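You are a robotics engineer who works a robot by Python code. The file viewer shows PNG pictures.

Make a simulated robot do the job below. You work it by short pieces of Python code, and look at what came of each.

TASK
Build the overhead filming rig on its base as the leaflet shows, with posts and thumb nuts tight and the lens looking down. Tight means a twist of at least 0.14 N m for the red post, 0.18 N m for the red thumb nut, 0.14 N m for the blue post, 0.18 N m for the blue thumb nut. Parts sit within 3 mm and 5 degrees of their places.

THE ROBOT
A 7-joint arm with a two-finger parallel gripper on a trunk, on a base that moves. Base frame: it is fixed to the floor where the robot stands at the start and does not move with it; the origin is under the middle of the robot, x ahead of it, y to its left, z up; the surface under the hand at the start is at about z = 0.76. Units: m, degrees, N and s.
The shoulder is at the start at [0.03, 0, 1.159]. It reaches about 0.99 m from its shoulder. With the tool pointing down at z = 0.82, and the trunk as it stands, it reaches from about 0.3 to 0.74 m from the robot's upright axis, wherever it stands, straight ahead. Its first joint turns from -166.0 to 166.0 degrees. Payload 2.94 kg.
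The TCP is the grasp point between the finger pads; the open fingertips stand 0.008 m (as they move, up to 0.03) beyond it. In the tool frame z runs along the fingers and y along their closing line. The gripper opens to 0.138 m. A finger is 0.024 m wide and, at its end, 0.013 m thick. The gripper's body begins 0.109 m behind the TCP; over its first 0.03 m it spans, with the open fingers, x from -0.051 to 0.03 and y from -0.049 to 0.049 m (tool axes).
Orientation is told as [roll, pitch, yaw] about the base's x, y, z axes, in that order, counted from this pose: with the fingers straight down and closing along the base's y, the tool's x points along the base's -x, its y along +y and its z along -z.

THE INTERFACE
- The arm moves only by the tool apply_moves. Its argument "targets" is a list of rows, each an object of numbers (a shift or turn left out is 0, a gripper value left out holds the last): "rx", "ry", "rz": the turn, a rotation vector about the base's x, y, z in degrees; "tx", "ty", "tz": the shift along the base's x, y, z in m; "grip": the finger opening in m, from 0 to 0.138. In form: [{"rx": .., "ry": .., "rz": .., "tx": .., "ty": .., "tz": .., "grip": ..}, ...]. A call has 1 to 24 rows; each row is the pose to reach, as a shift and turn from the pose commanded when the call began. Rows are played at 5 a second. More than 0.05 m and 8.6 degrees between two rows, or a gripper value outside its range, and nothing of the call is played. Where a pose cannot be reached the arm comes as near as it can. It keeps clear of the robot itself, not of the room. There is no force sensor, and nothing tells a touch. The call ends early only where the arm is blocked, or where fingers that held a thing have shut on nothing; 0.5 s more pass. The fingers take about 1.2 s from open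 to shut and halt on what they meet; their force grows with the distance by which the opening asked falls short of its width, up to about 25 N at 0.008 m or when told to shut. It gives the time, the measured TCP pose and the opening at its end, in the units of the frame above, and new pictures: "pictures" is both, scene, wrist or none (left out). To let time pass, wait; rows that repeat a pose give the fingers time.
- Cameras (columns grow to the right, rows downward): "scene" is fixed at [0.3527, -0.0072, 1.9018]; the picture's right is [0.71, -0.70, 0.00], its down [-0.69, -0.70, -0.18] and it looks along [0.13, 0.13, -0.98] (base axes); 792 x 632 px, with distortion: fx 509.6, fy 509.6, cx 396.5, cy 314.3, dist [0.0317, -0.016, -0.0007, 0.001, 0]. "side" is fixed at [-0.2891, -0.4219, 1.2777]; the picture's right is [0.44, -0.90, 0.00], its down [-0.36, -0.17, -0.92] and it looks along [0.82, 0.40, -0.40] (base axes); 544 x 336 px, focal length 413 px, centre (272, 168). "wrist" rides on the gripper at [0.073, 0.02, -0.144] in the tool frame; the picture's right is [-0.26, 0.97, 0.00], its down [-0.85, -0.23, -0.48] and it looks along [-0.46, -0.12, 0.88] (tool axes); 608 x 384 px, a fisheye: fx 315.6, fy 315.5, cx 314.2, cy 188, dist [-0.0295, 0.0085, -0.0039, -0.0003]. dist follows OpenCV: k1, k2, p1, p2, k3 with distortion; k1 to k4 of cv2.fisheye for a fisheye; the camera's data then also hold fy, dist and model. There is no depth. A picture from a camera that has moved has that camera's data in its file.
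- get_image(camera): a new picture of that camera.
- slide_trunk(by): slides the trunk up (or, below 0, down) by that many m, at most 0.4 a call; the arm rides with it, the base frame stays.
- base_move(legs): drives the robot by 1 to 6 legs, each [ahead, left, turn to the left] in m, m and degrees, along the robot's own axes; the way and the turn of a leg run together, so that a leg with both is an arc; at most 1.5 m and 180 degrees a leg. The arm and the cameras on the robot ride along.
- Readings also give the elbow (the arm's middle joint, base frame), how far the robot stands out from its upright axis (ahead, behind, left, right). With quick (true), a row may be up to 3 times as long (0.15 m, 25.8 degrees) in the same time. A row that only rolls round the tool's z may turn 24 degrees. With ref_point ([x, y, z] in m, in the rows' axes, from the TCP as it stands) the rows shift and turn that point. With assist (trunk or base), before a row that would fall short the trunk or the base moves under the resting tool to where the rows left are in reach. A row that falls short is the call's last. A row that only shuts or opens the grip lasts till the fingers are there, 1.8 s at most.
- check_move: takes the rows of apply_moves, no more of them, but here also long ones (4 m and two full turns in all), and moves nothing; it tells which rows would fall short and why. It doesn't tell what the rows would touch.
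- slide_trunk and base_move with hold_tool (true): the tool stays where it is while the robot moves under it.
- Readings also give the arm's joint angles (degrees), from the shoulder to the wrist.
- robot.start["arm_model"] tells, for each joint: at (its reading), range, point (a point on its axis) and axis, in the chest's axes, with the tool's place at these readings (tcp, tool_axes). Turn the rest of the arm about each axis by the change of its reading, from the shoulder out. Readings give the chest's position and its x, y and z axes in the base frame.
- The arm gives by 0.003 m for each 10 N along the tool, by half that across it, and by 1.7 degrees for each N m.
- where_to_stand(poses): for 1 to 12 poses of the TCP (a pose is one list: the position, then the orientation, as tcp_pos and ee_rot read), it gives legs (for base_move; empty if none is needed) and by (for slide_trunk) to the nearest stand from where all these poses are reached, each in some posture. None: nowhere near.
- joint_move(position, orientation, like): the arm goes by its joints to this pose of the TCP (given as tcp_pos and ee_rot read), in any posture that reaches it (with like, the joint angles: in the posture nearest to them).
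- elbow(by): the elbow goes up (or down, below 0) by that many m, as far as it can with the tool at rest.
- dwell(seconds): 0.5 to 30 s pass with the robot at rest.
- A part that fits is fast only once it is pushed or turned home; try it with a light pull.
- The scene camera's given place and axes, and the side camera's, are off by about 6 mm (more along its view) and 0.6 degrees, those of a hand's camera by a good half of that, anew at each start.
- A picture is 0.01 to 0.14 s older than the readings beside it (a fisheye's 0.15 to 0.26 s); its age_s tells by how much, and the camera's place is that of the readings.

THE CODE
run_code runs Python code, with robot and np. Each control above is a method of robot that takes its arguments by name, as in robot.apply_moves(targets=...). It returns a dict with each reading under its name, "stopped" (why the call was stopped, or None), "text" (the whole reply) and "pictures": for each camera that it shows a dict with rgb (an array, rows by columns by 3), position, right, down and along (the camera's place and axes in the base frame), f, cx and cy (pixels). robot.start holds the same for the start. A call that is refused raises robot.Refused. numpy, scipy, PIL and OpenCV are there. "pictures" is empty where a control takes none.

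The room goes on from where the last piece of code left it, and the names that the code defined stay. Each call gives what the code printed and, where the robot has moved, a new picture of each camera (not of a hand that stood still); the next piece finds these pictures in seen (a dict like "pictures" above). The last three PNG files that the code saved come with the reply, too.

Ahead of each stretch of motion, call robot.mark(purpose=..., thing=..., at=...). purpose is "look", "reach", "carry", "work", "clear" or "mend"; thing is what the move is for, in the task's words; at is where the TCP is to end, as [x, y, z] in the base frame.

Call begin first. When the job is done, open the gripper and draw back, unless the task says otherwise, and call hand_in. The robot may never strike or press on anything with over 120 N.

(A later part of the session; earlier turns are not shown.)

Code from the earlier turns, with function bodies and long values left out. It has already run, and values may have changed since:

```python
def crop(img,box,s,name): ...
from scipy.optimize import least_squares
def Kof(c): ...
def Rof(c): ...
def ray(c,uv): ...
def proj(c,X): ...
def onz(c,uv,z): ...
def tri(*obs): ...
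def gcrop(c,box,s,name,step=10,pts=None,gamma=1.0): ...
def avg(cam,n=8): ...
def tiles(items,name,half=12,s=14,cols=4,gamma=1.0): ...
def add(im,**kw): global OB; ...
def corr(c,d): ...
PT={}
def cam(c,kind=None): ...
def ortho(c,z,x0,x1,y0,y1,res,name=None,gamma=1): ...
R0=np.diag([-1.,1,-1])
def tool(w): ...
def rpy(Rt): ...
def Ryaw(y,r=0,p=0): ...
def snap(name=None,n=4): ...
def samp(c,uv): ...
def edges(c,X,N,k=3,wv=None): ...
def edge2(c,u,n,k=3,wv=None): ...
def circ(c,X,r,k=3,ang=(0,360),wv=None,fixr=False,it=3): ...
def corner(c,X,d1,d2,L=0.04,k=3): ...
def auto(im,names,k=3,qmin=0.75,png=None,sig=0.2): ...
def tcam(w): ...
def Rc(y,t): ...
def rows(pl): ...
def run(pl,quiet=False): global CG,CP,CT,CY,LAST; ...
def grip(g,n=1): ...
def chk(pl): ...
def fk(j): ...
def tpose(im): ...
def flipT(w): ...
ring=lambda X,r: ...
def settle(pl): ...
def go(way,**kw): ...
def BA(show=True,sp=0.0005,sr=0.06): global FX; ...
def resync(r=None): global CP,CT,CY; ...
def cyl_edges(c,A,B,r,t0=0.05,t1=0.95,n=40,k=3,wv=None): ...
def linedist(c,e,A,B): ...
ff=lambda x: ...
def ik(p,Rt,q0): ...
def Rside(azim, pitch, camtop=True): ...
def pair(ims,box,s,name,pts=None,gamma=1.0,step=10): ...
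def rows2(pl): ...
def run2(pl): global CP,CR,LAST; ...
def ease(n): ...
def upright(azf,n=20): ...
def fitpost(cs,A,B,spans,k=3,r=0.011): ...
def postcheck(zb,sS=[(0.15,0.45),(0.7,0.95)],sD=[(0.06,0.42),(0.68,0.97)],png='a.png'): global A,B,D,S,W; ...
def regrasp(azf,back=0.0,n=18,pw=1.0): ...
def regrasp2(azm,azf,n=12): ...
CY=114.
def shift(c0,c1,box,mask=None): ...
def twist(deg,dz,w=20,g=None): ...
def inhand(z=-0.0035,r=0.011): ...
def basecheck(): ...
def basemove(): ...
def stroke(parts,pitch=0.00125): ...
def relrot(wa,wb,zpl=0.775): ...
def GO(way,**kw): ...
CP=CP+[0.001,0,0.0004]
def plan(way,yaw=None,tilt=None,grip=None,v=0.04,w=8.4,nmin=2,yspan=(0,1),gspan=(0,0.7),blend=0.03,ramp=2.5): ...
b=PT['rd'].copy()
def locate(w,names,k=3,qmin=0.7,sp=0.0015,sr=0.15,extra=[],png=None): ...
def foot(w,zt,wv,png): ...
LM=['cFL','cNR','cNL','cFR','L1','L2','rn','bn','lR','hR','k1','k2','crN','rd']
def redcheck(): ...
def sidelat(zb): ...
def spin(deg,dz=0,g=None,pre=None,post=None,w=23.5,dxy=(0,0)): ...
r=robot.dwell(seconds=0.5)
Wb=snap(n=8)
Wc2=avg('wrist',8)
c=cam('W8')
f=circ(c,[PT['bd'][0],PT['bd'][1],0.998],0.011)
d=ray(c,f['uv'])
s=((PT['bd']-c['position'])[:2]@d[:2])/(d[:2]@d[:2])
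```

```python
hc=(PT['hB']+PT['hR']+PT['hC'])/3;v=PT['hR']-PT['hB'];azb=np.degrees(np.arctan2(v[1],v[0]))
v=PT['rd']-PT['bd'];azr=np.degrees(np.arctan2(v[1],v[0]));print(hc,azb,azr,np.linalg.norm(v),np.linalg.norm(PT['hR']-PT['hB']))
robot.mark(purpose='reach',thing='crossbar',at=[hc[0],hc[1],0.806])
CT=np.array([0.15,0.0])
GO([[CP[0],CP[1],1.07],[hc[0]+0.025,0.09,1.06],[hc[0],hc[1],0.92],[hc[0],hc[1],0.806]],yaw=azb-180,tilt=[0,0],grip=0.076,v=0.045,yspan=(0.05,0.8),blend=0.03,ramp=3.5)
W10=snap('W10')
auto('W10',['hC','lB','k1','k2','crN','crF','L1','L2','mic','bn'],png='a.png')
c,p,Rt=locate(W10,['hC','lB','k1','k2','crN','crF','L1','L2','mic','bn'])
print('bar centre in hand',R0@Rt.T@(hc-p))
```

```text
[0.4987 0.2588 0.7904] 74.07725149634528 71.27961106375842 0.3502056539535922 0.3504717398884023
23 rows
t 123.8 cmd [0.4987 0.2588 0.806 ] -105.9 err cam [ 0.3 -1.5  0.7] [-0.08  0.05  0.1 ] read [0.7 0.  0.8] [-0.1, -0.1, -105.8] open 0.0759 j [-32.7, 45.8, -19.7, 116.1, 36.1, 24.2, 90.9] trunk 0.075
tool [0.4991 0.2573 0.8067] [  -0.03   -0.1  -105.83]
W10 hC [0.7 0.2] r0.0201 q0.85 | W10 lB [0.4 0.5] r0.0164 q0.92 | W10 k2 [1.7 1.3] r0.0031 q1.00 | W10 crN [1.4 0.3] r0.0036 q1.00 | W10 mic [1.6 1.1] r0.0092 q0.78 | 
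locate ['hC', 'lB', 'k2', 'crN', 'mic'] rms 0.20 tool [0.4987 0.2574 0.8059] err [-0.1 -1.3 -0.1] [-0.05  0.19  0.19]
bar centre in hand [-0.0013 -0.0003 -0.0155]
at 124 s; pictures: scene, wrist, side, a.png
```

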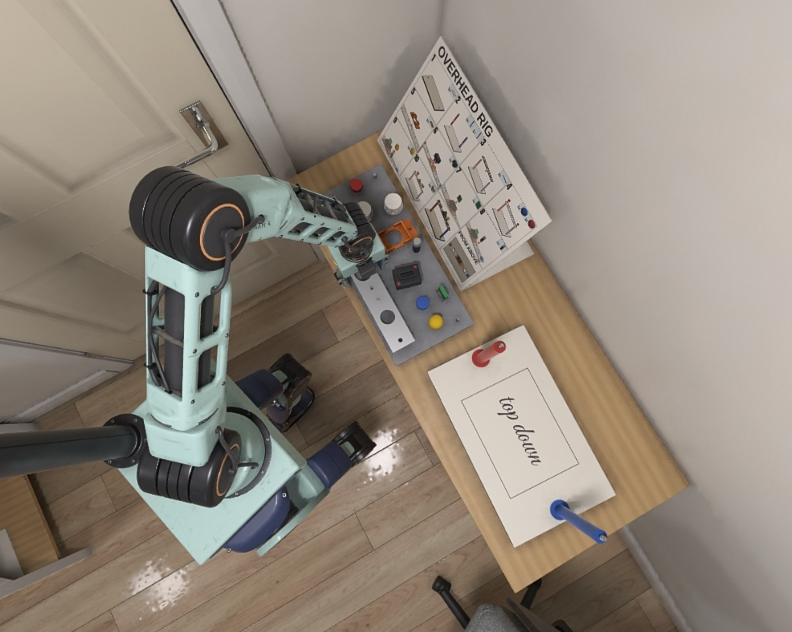

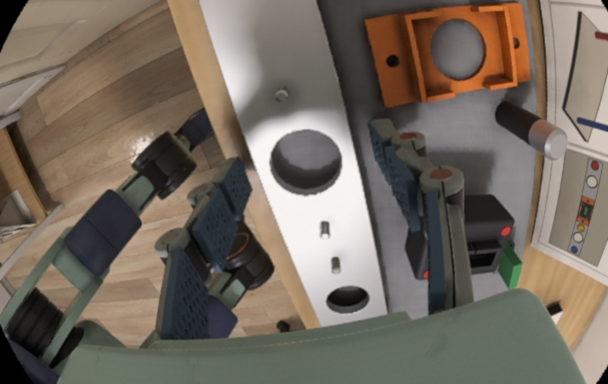

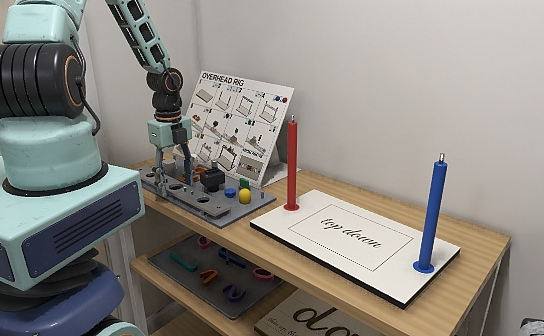

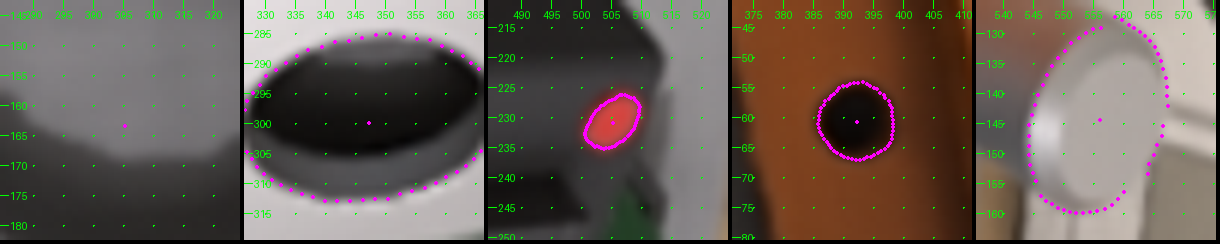

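```python
S10=avg('scene');D10=avg('side')
gcrop(W10,(355,0,545,125),7,'a.png',gamma=0.7)
gcrop(W10,(540,140,608,275),9,'b.png')
t=CP+[0.0001,0.0012,0]
run([(t,CY,CT,0.064),(t,CY,CT,0.0)])
W11=snap('W11')
robot.mark(purpose='carry',thing='crossbar',at=list((PT['rd']+PT['bd'])/2+[0,0,0.2415]))
run([(t+[0,0,d],CY,CT,0.0) for d in(0.002,0.008,0.016,0.022,0.0245,0.025)])
W12=snap()
def barhand(w,z=-0.0155):
    H=flipT(w);f=circ(H,[0,0,z],0.02,k=3,wv=(.58,.58,.58));g=circ(H,[0.1162,0,z],0.0163,k=3,wv=(.58,.58,.58))
    E=[]
    for sg in(-1,1):
        xs=np.r_[np.linspace(-0.08,-0.025,40),np.linspace(0.085,0.13,20)];X=np.c_[xs,0*xs+sg*0.028,0*xs+z]
        e=edges(H,X,np.tile([0,sg,0.],(60,1)),3,(-.3,-.58,-.8));Q=onz(H,e,z)
        s=least_squares(lambda x:(Q[:,1]-x[0]-x[1]*Q[:,0])*1000,[sg*0.028,0],loss='cauchy',f_scale=0.15);E.append(s.x)
    print('hC',(f['X']*1000).round(2),round(f['r']*1000,2),'lB',(g['X']*1000).round(2),round(g['r']*1000,2),'edges',[(round(e[0]*1000,2),round(np.degrees(e[1]),2)) for e in E],'uv',f['uv'].round(2),g['uv'].round(2))
barhand(W11);barhand(W12)
```

```text
t 125.0 cmd [0.4988 0.26   0.806 ] -105.9 err cam [-0.1 -2.3  0.2] [-0.03  0.1   0.07] read [0.2 0.5 0.6] [0.0, -0.1, -105.8] open 0.0555 j [-33.0, 45.8, -19.6, 116.1, 36.1, 24.1, 91.1] trunk 0.075
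tool [0.4987 0.2576 0.8062] [  -0.08   -0.06 -105.85]
t 126.4 cmd [0.4988 0.26   0.831 ] -105.9 err cam [ 0.1 -1.2 -0.4] [-0.14  0.09  0.12] read [ 0.3  1.7 -0.3] [0.0, -0.1, -105.8] open 0.0555 j [-35.1, 42.6, -22.2, 116.9, 34.4, 26.9, 92.7] trunk 0.075
tool [0.4989 0.2587 0.8306] [  -0.05   -0.16 -105.81]
hC [  0.15   0.21 -15.5 ] 19.94 lB [116.19  -0.18 -15.5 ] 16.24 edges [(np.float64(-27.37), np.float64(-0.2)), (np.float64(28.26), np.float64(-0.24))] uv [306.94 165.89] [348.36 301.38]
hC [  0.17   0.16 -15.5 ] 19.94 lB [116.31  -0.16 -15.5 ] 16.24 edges [(np.float64(-27.32), np.float64(-0.19)), (np.float64(28.25), np.float64(-0.24))] uv [306.87 165.94] [348.41 301.47]
at 126 s; pictures: scene, wrist, side, a.png, b.png
```

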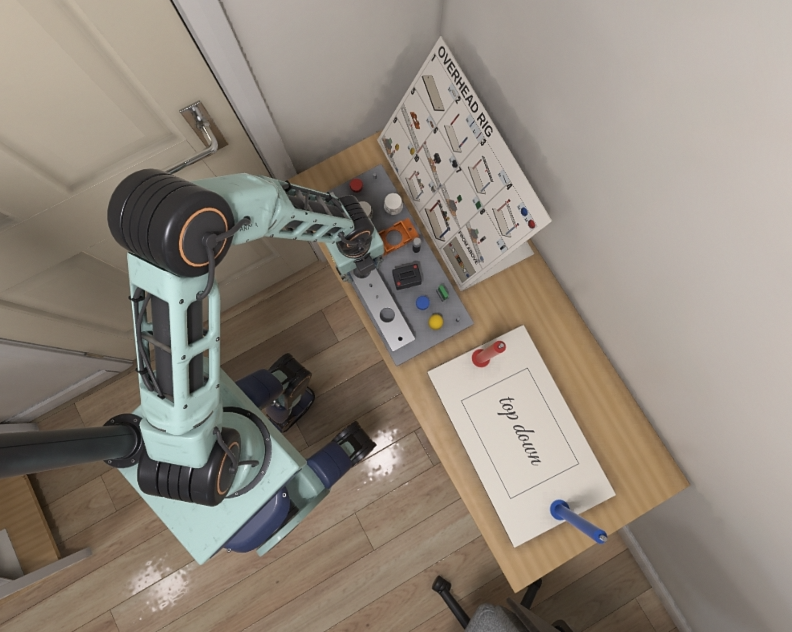

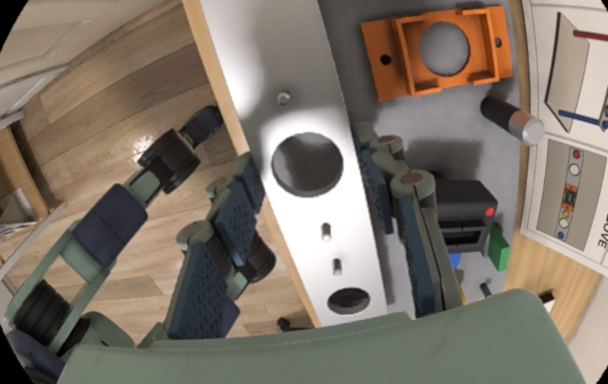

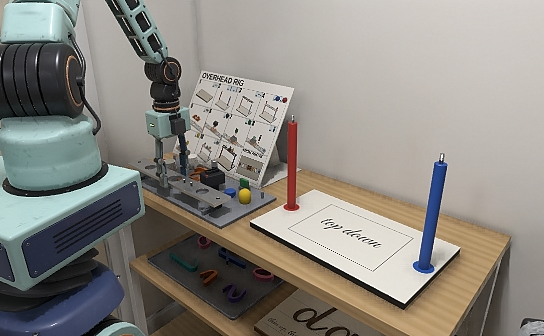

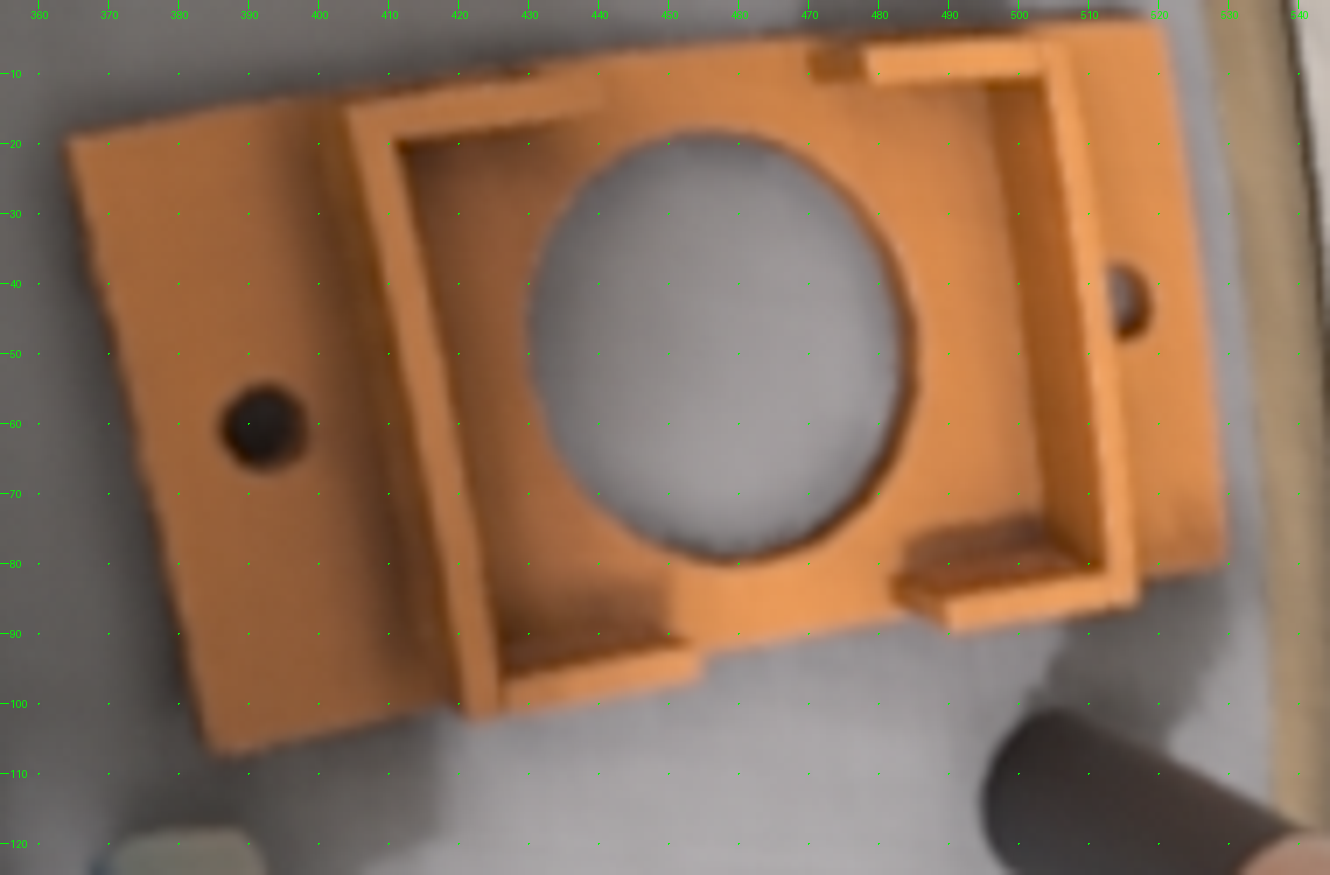

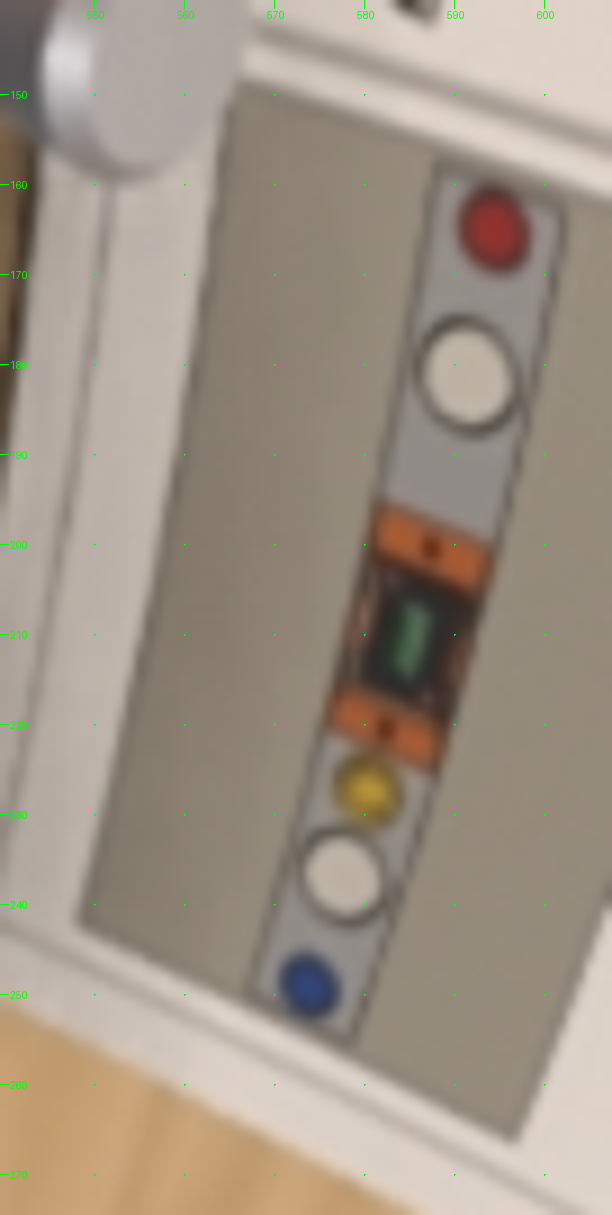

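```python
RC=(PT['rd']+PT['bd'])/2
for n in('rd','bd'):
    X=PT[n]+[0,0,0.22]
    f=circ(cam(S10),X,0.011,k=1.5);print(n,'scene top resid mm',((f['X']-X)*1000).round(2),f['q'])
GO([[CP[0]-0.005,CP[1],0.93],[CP[0]-0.005,0.11,1.062],[RC[0],RC[1],1.062],[RC[0],RC[1],1.042]],yaw=azr-180+0.1,grip=0.0,v=0.038,ramp=5,blend=0.04)
W13=snap('W13');barhand(W13)
S13=avg('scene');D13=avg('side')
c,p,Rt=locate(W13,['cFL','cFR','cNL','cNR','rd','bd'],png='a.png')
```

```text
rd scene top resid mm [-1.08  0.1   0.  ] 0.9166666666666666
bd scene top resid mm [-1.2   0.15  0.  ] 0.75
23 rows
t 131.1 cmd [ 0.4936 -0.2275  1.042 ] -108.6 err cam [ 1.1 -1.9  0.7] [ 0.11  0.14 -0.25] read [ 1.7  0.8 -1. ] [-0.2, 0.1, -108.7] open 0.0555 j [14.3, 38.7, -42.6, 85.3, 27.4, 66.8, 47.3] trunk 0.075
tool [ 0.4947 -0.2293  1.0427] [  -0.17    0.06 -108.87]
hC [ -0.22   0.01 -15.5 ] 20.3 lB [116.05  -0.15 -15.5 ] 16.14 edges [(np.float64(-27.45), np.float64(-0.39)), (np.float64(27.59), np.float64(0.06))] uv [306.42 165.39] [348.36 301.26]
Traceback (most recent call last):
  File "code56", line 9, in <module>
    c,p,Rt=locate(W13,['cFL','cFR','cNL','cNR','rd','bd'],png='a.png')
           ~~~~~~^^^^^^^^^^^^^^^^^^^^^^^^^^^^^^^^^^^^^^^^^^^^^^^^^^^^^
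  File "code45", line 10, in locate
    s=least_squares(lambda x:np.r_[(proj(corr(c,x),X)-U).ravel()/0.25,x[:3]/sp,x[3:]/np.radians(sr)],np.zeros(6),loss='soft_l1',f_scale=2,x_scale=1e-3)
  File "code45", line 10, in <lambda>
    s=least_squares(lambda x:np.r_[(proj(corr(c,x),X)-U).ravel()/0.25,x[:3]/sp,x[3:]/np.radians(sr)],np.zeros(6),loss='soft_l1',f_scale=2,x_scale=1e-3)
                                    ~~~~^^^^^^^^^^^^^
  File "code2", line 22, in proj
    uv=uv.reshape(-1,2); return uv[0] if one else uv
       ^^^^^^^^^^
AttributeError: 'NoneType' object has no attribute 'reshape'
at 131 s; pictures: scene, wrist, side
```

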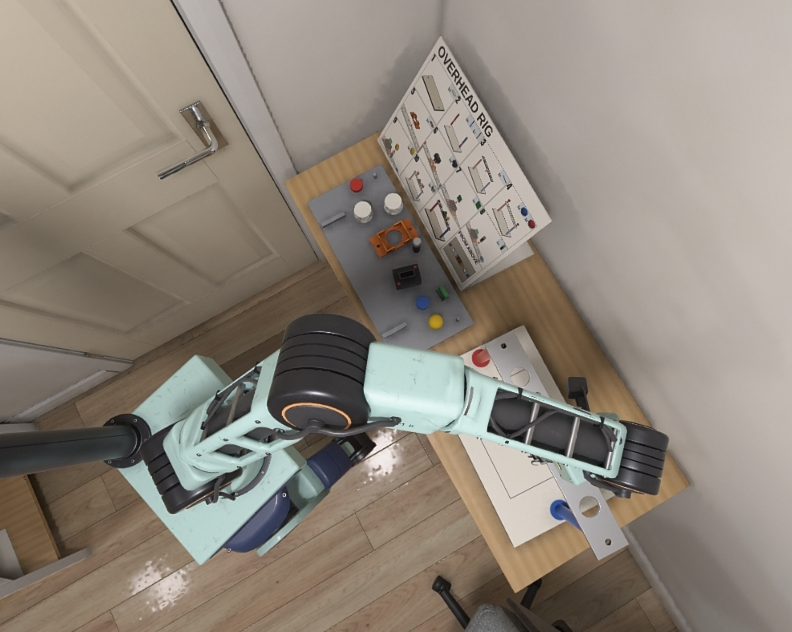

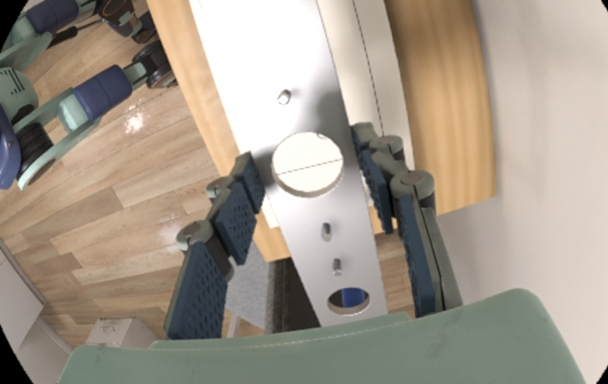

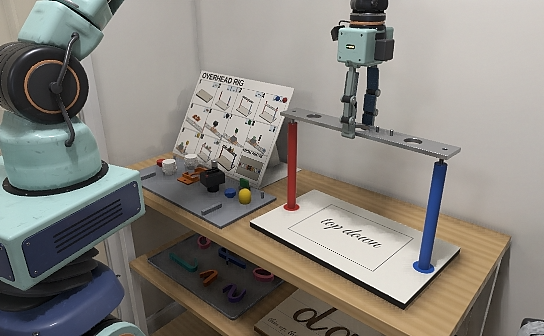

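```python
er=(PT['rd']-PT['bd']);er[2]=0;er/=np.linalg.norm(er);el=np.array([er[1],-er[0],0])  # er: towards red, el: away from robot
TOPS={}
for n in('rd','bd'):
    X=PT[n]+[0,0,0.22];f=circ(cam(S10),X,0.011,k=1.5);TOPS[n]=f['X']
def barcheck(zt,png='a.png'):
    S=cam(avg('scene',6));D=cam(avg('side',6));T=[];T2=[];out={}
    for n,sg in(('rd',1),('bd',-1)):
        X=np.array([TOPS[n][0],TOPS[n][1],zt]);o=[]
        f=circ(S,X,0.0044,k=1.5,wv=(.58,.58,.58));o.append(f['X']-X)
        g=circ(S,X-sg*er*0.059,0.0162,k=1.5);o.append(g['X']-(X-sg*er*0.059))
        cs=[]
        for s2 in(-1,1):
            C=X+sg*er*0.0175+s2*el*0.028;k=corner(S,C,-sg*er,-s2*el,k=2);o.append(k['X']-C);cs.append(C)
        print(n,'hole,lamp,cornerN,cornerF (along,lateral):',[(round(v@er*1000,1).item(),round(v@el*1000,1).item()) for v in o],'q',round(f['q'],2),round(g['q'],2),'r',round(f['r']*1000,1))
        pts=np.vstack([ring(X,0.0044),ring(X-sg*er*0.059,0.0162),cs,np.array(cs)-[0,0,0.006]])
        T.append((S,proj(S,X-sg*er*0.01),proj(S,pts[:-2])));T2.append((D,proj(D,X-sg*er*0.01),proj(D,pts)));out[n]=o
    tiles(T+T2,png,half=22,s=12,cols=2);return out
o=barcheck(1.0265)
S=cam(S10)
tiles([(S,proj(S,TOPS[n]),proj(S,np.vstack([ring(TOPS[n],0.011),ring(TOPS[n]+[0,0,0.018],0.004)]))) for n in TOPS]+[(cam(D10),proj(cam(D10),PT[n]+[0,0,.228]),proj(cam(D10),np.vstack([ring(PT[n]+[0,0,.22],0.011),ring(PT[n]+[0,0,0.238],0.004)]))) for n in TOPS],'b.png',half=11,s=15)
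```

```text
rd hole,lamp,cornerN,cornerF (along,lateral): [(-2.2, -0.0), (-3.0, 0.4), (-2.8, 0.1), (-2.2, 0.5)] q 1.0 0.73 r 4.4
bd hole,lamp,cornerN,cornerF (along,lateral): [(-2.0, 0.5), (-1.9, 0.5), (-1.7, 0.7), (-1.7, 0.5)] q 1.0 0.95 r 4.9
at 131 s; pictures: a.png, b.png
```

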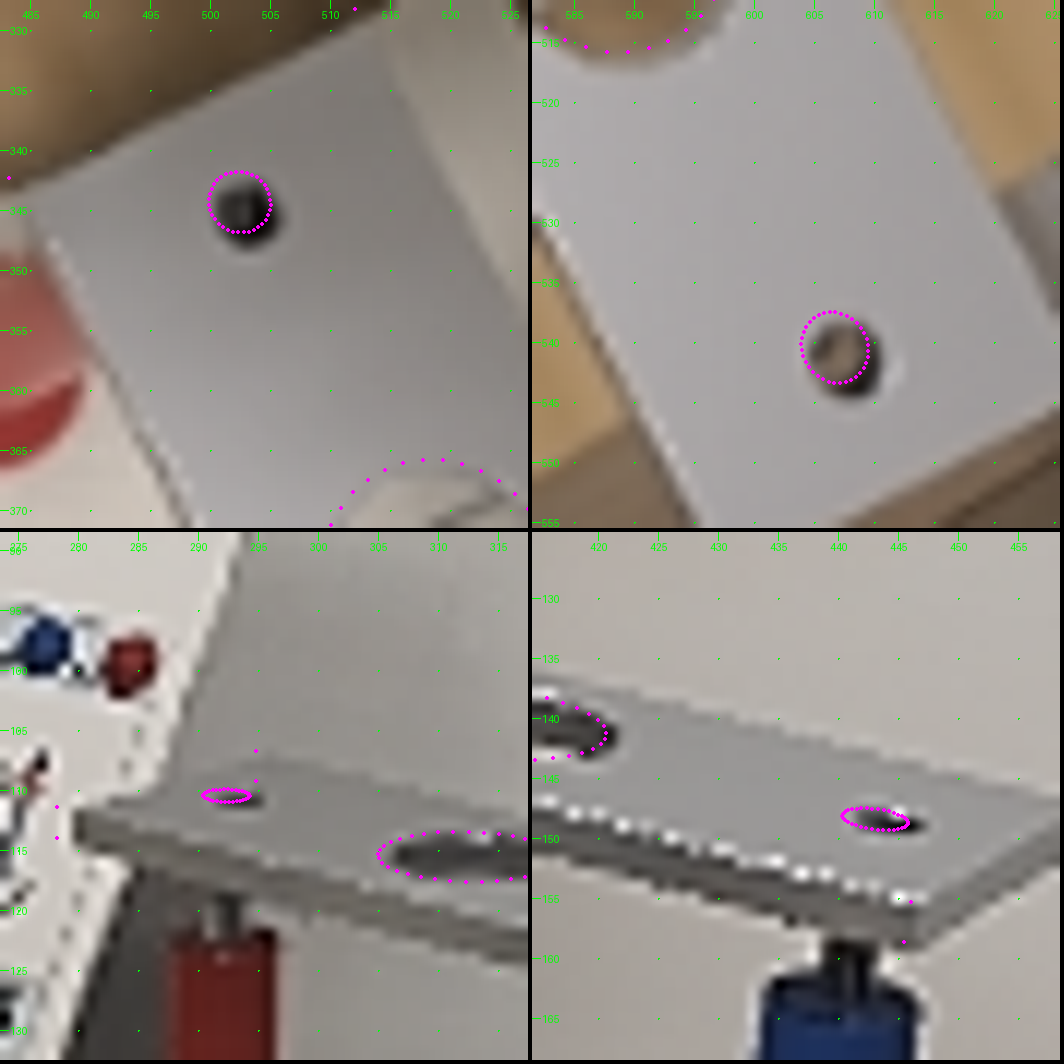

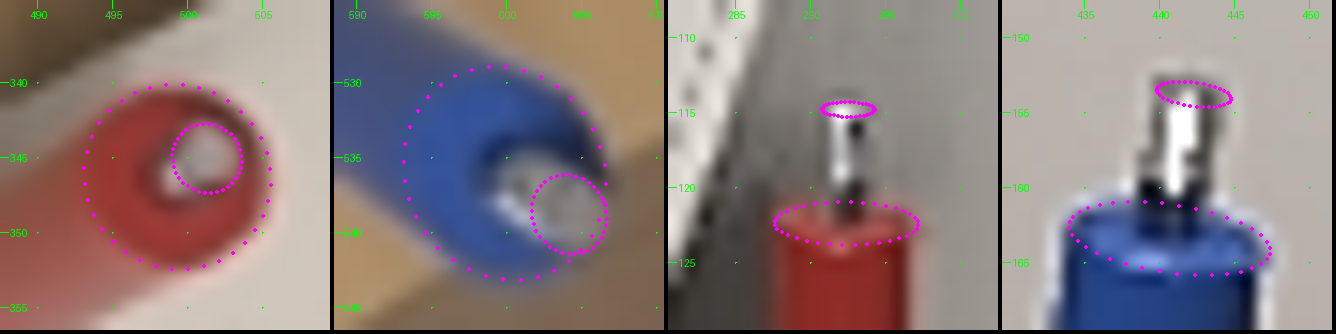

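```python
p0=CP+er*0.0021-el*0.0001
run([(p0+[0,0,d],CY,CT,0.0) for d in(-0.0015,-0.003,-0.0034)])
o=barcheck(1.023)
```

```text
t 131.9 cmd [ 0.4941 -0.2254  1.0386] -108.6 err cam [-0.1 -0.5  1. ] [ 0.01  0.24 -0.16] read [ 1.4 -0.7 -1. ] [-0.2, 0.1, -108.6] open 0.0555 j [14.0, 38.8, -42.5, 85.7, 27.5, 66.3, 47.3] trunk 0.075
rd hole,lamp,cornerN,cornerF (along,lateral): [(-0.1, 0.6), (-1.0, 0.8), (-0.5, -0.0), (-0.5, 1.1)] q 1.0 0.75 r 4.5
bd hole,lamp,cornerN,cornerF (along,lateral): [(0.0, -0.4), (0.0, -0.3), (0.5, -0.0), (0.5, -0.3)] q 1.0 0.9 r 4.8
at 132 s; pictures: scene, wrist, side, a.png
```

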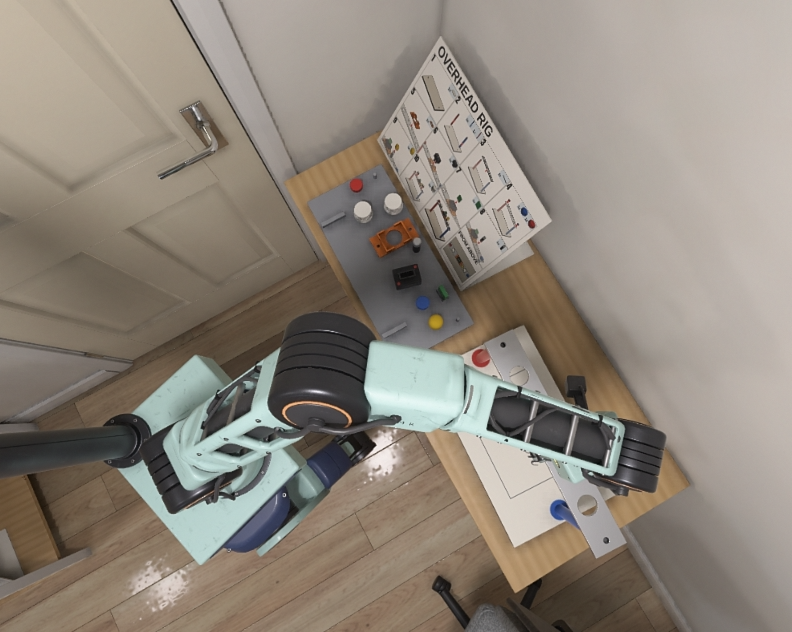

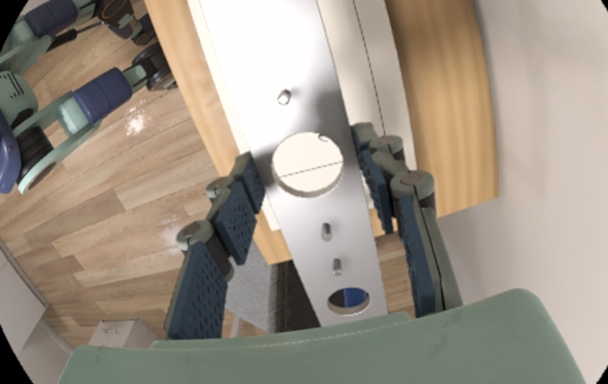

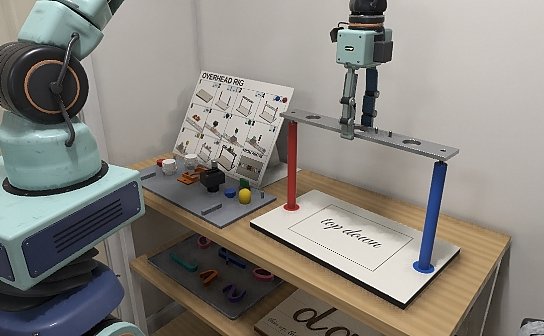

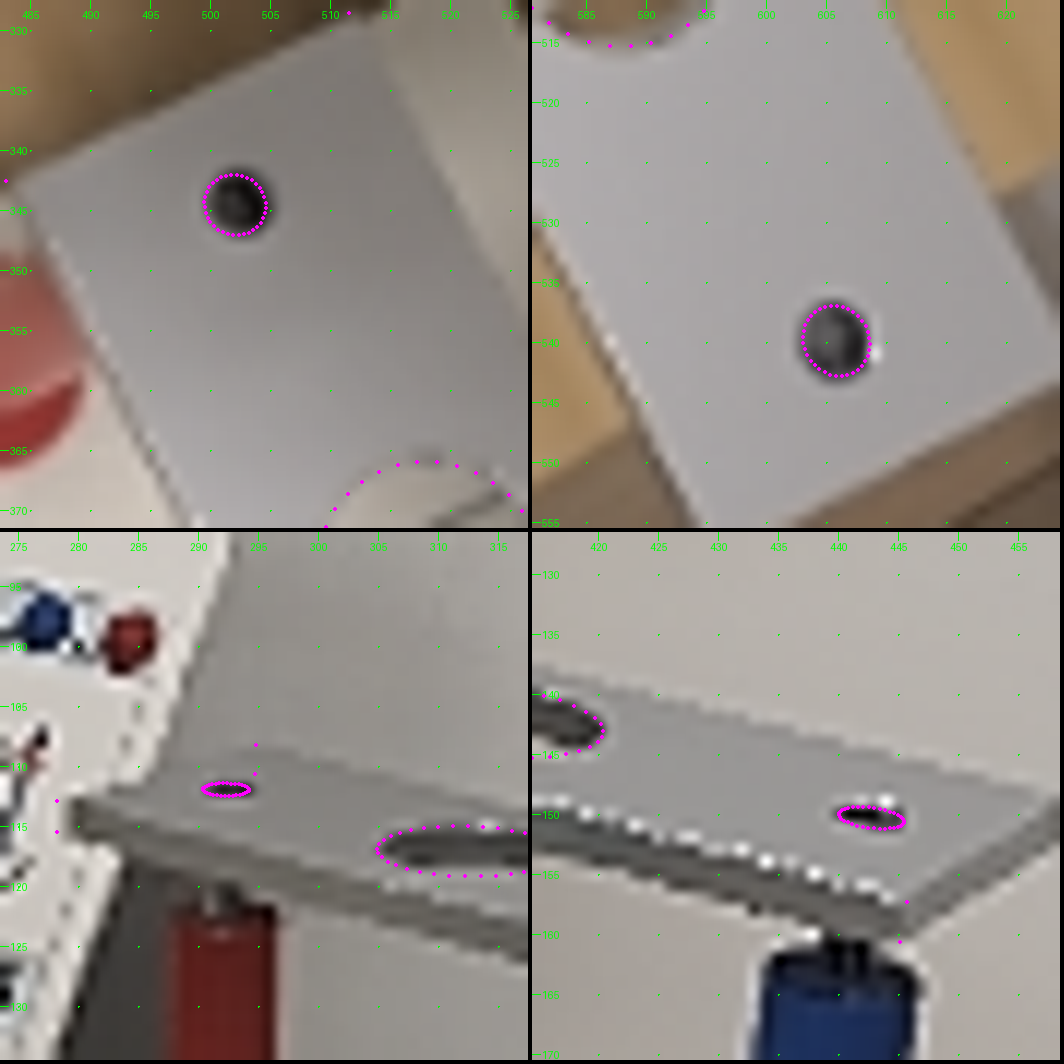

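```python
p0=CP+el*0.00015;y=CY+0.12
run([(p0+[0,0,d],y,CT,0.0) for d in(-0.0005,-0.0015,-0.003,-0.0045,-0.005)])
o=barcheck(1.018);barhand(avg('wrist',3))
```

```text
t 133.1 cmd [ 0.4943 -0.2255  1.0336] -108.5 err cam [ 0.  -1.9  1.6] [ 0.1   0.19 -0.24] read [-0.6 -0.1 -1.2] [-0.2, 0.1, -108.7] open 0.0555 j [14.1, 39.1, -42.3, 86.2, 27.7, 65.7, 47.2] trunk 0.075
rd hole,lamp,cornerN,cornerF (along,lateral): [(0.2, 0.6), (-0.7, 0.8), (-0.2, 0.7), (-0.2, 0.9)] q 1.0 0.78 r 5.2
bd hole,lamp,cornerN,cornerF (along,lateral): [(-0.1, -0.3), (0.1, -0.3), (0.7, -0.4), (0.4, -0.5)] q 1.0 0.98 r 5.0
hC [ -0.23   0.06 -15.5 ] 20.31 lB [116.08  -0.14 -15.5 ] 16.11 edges [(np.float64(-27.51), np.float64(-0.36)), (np.float64(27.61), np.float64(0.06))] uv [306.5  165.35] [348.38 301.29]
at 133 s; pictures: scene, wrist, side, a.png
```

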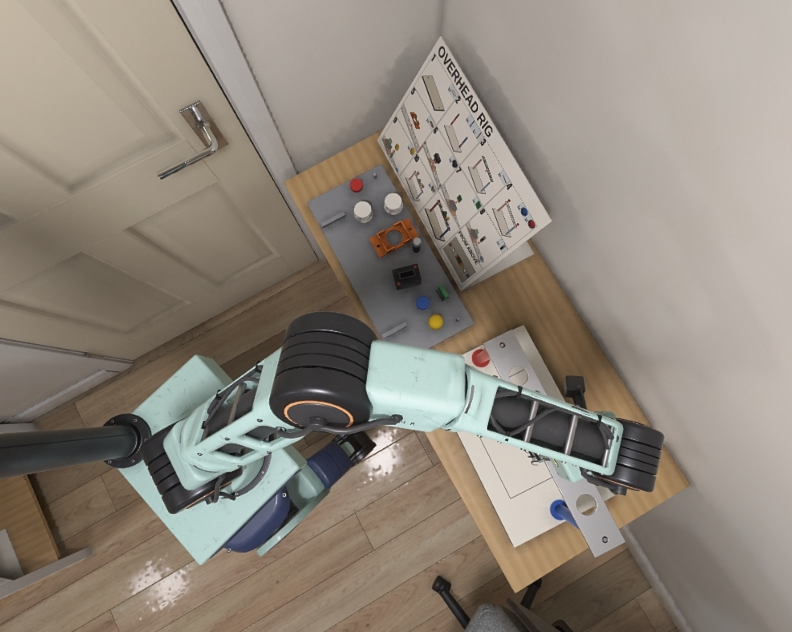

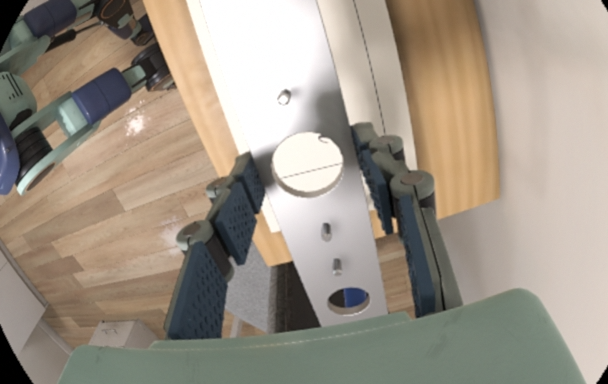

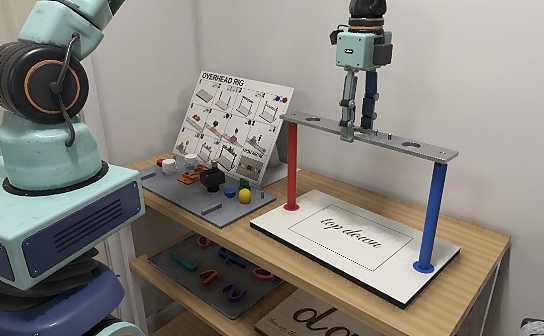

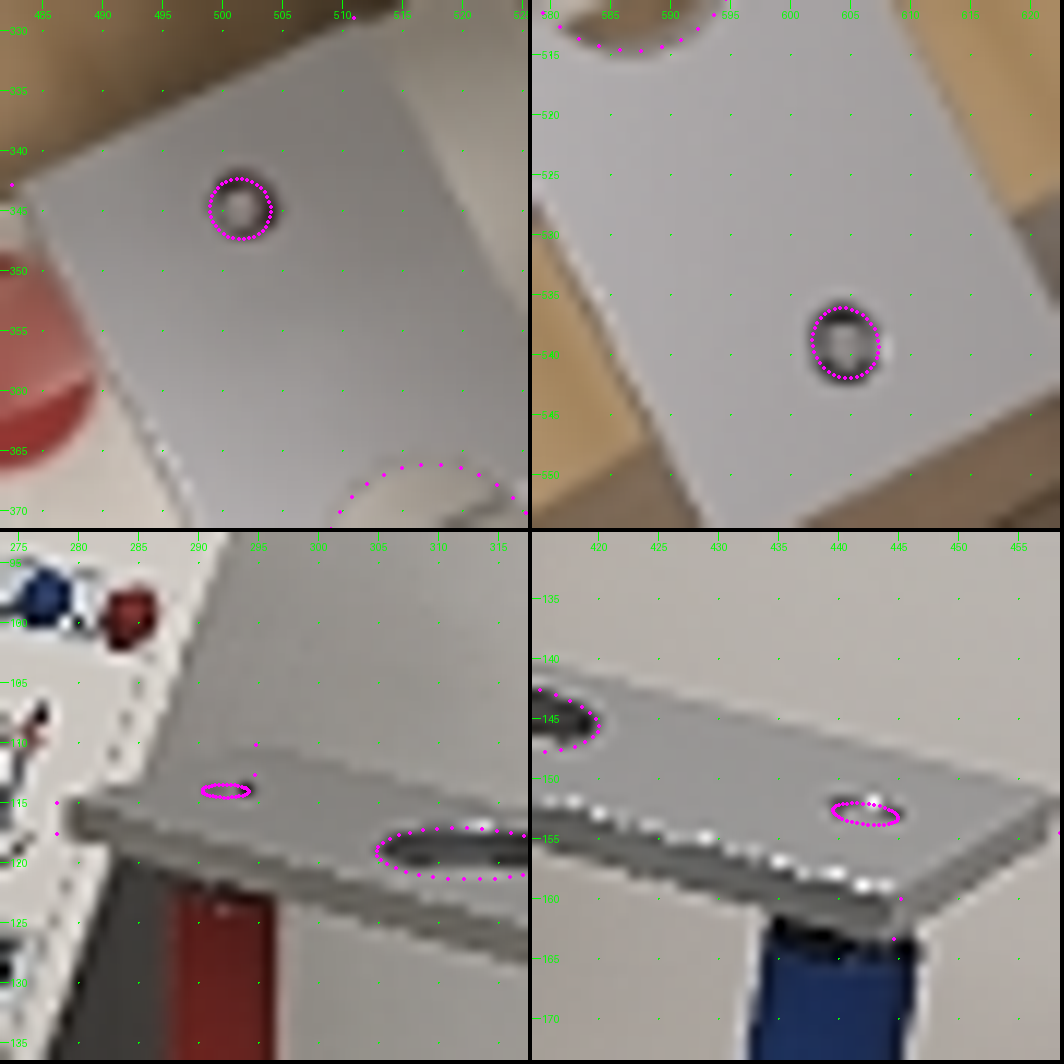

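```python
p0=CP.copy()
run([(p0+[0,0,d],CY,CT,0.0) for d in(-0.002,-0.006,-0.010,-0.013,-0.0148,-0.0155)])
o=barcheck(1.004);barhand(avg('wrist',3))
robot.mark(purpose='clear',thing='crossbar',at=list(CP+[0,0,0.05]))
run([(CP+[0,0,0.001],CY,CT,0.0),(CP+[0,0,0.001],CY,CT,0.076)])
W14=snap('W14',8);barhand(W14);o=barcheck(1.004)
gcrop(W14,(260,75,380,320),5,'b.png')
```

```text
t 134.4 cmd [ 0.4943 -0.2255  1.0181] -108.5 err cam [ 1.  -0.7  8.2] [ 0.18 -0.19 -0.41] read [ 1.8 -0.9  7.6] [0.1, 0.4, -108.7] open 0.0555 j [14.6, 39.7, -41.7, 86.5, 28.4, 64.7, 46.8] trunk 0.075
rd hole,lamp,cornerN,cornerF (along,lateral): [(0.6, 3.3), (-0.8, 2.6), (0.3, 2.5), (0.3, 4.2)] q 1.0 0.67 r 5.5
bd hole,lamp,cornerN,cornerF (along,lateral): [(-0.7, -0.3), (-0.7, 0.4), (0.0, -0.2), (-0.2, -0.3)] q 0.82 0.87 r 5.2
hC [ -0.16  -0.03 -15.5 ] 20.21 lB [114.59   0.   -15.5 ] 15.99 edges [(np.float64(-27.47), np.float64(-0.18)), (np.float64(27.64), np.float64(0.0))] uv [306.38 165.5 ] [348.2  300.06]
t 135.3 cmd [ 0.4943 -0.2255  1.0191] -108.5 err cam [-0.3 -1.8 -0.3] [ 0.23 -0.14  0.11] read [ 0.1  0.8 -0.5] [0.2, 0.2, -108.3] open 0.0759 j [14.7, 39.9, -41.4, 87.3, 28.5, 63.7, 46.1] trunk 0.075
tool [ 0.494  -0.2273  1.0188] [   0.06    0.26 -108.39]
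hC [  2.27   0.43 -15.5 ] 21.16 lB [113.08  -0.58 -15.5 ] 16.3 edges [(np.float64(-29.53), np.float64(-0.51)), (np.float64(28.13), np.float64(-0.5))] uv [308.36 169.14] [347.06 298.99]
rd hole,lamp,cornerN,cornerF (along,lateral): [(0.7, 3.3), (-0.7, 2.4), (0.4, 3.3), (0.4, 3.7)] q 1.0 0.6 r 5.5
bd hole,lamp,cornerN,cornerF (along,lateral): [(-0.7, -0.3), (-0.7, 0.3), (0.0, -0.0), (-0.1, -0.3)] q 0.85 0.87 r 5.2
at 135 s; pictures: scene, wrist, side, a.png, b.png
```

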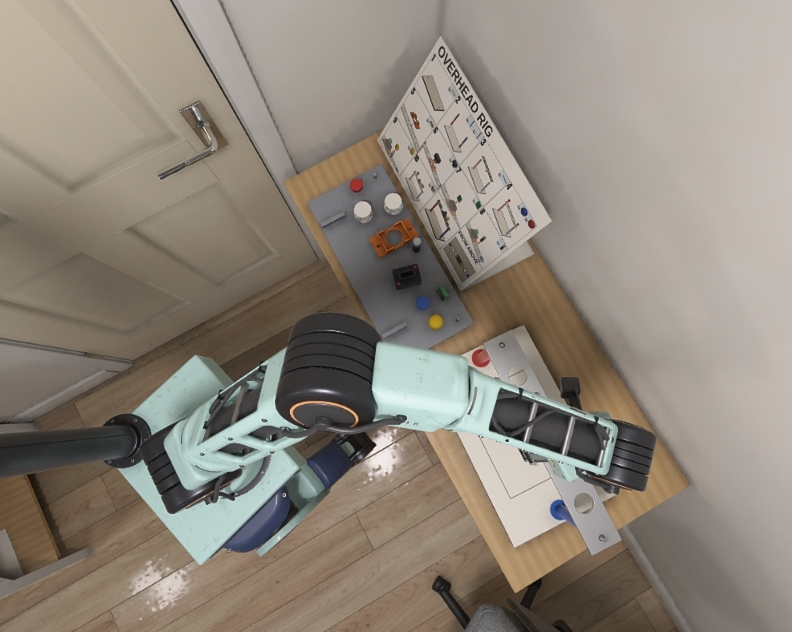

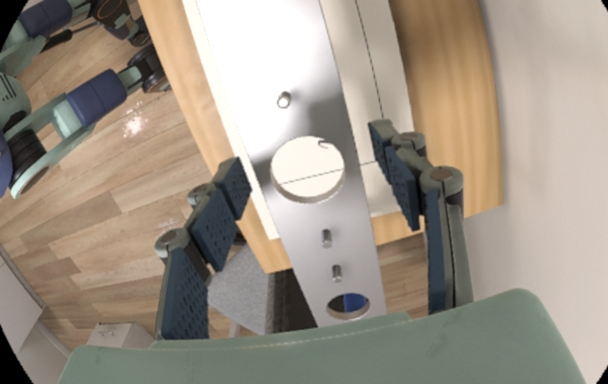

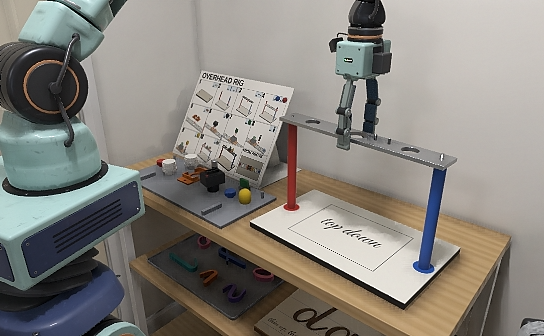

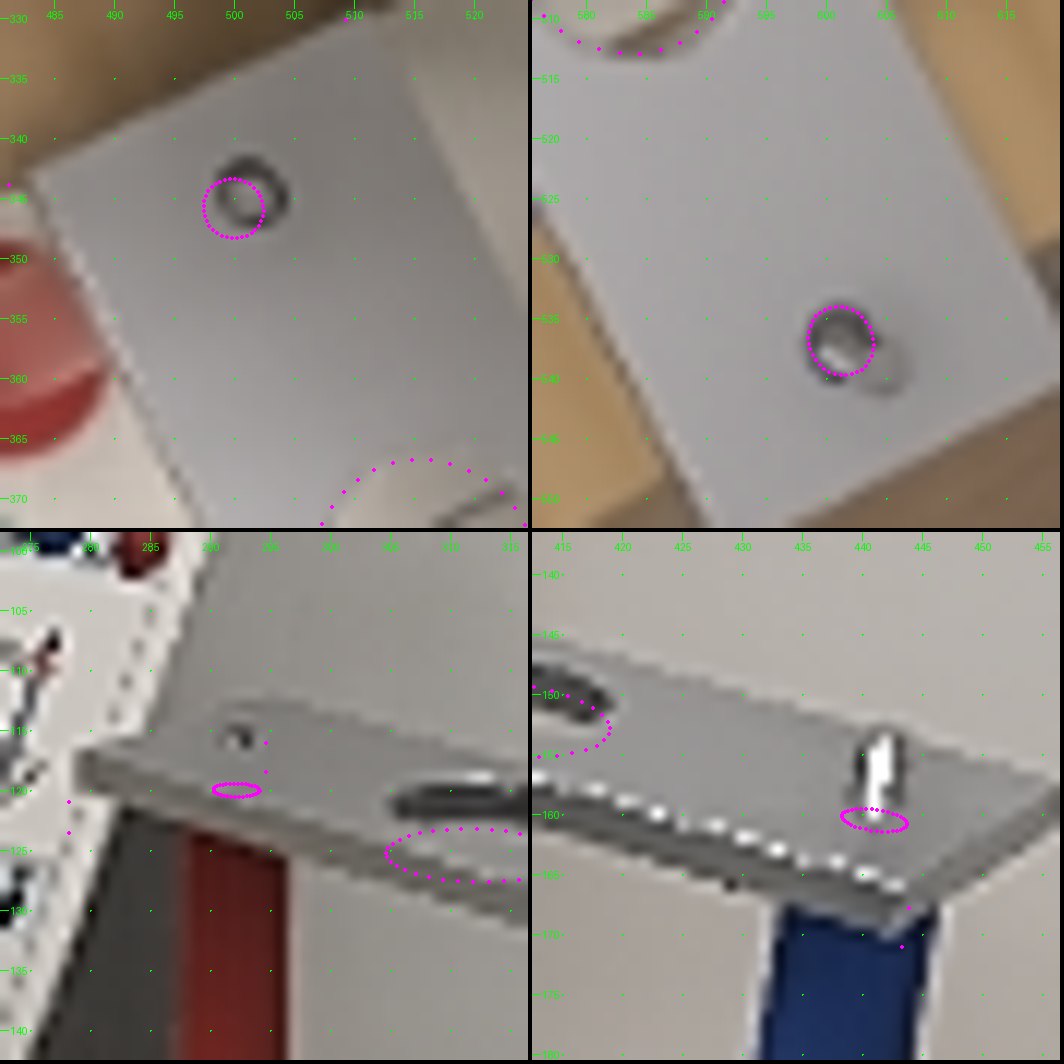

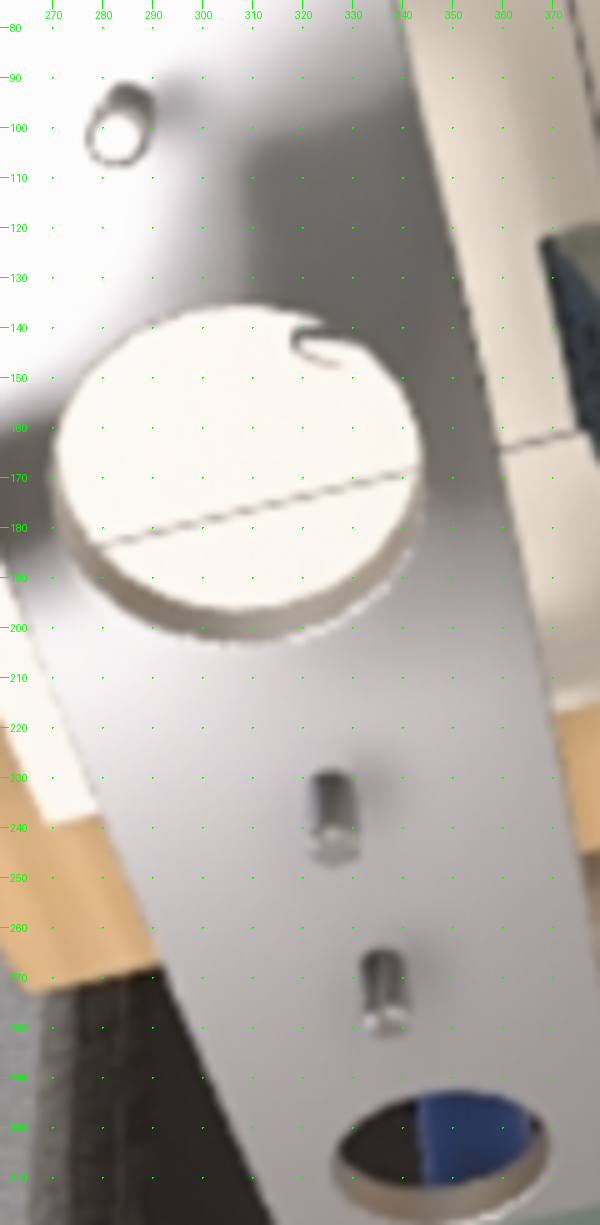

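```python
S14=avg('scene',12);D14=avg('side',12);S=cam(S14);D=cam(D14)
pair([S10,S14],(492,336,511,355),34,'a.png',step=1000)
pair([S10,S14],(594,528,613,547),34,'b.png',step=1000)
pair([D10,D14],(275,106,305,132),22,'c.png',step=5,gamma=0.8)
print(tri((S,(501.0,344.6)),(D,(291.9,115.6))),TOPS)
```

```text
(array([ 0.5492, -0.0605,  1.0142]), [array([-0.1, -0. ]), array([ 0.1, -0. ])]) {'rd': array([ 0.5487, -0.0615,  0.9981]), 'bd': array([ 0.4362, -0.3931,  0.9982])}
at 135 s; pictures: a.png, b.png, c.png
```

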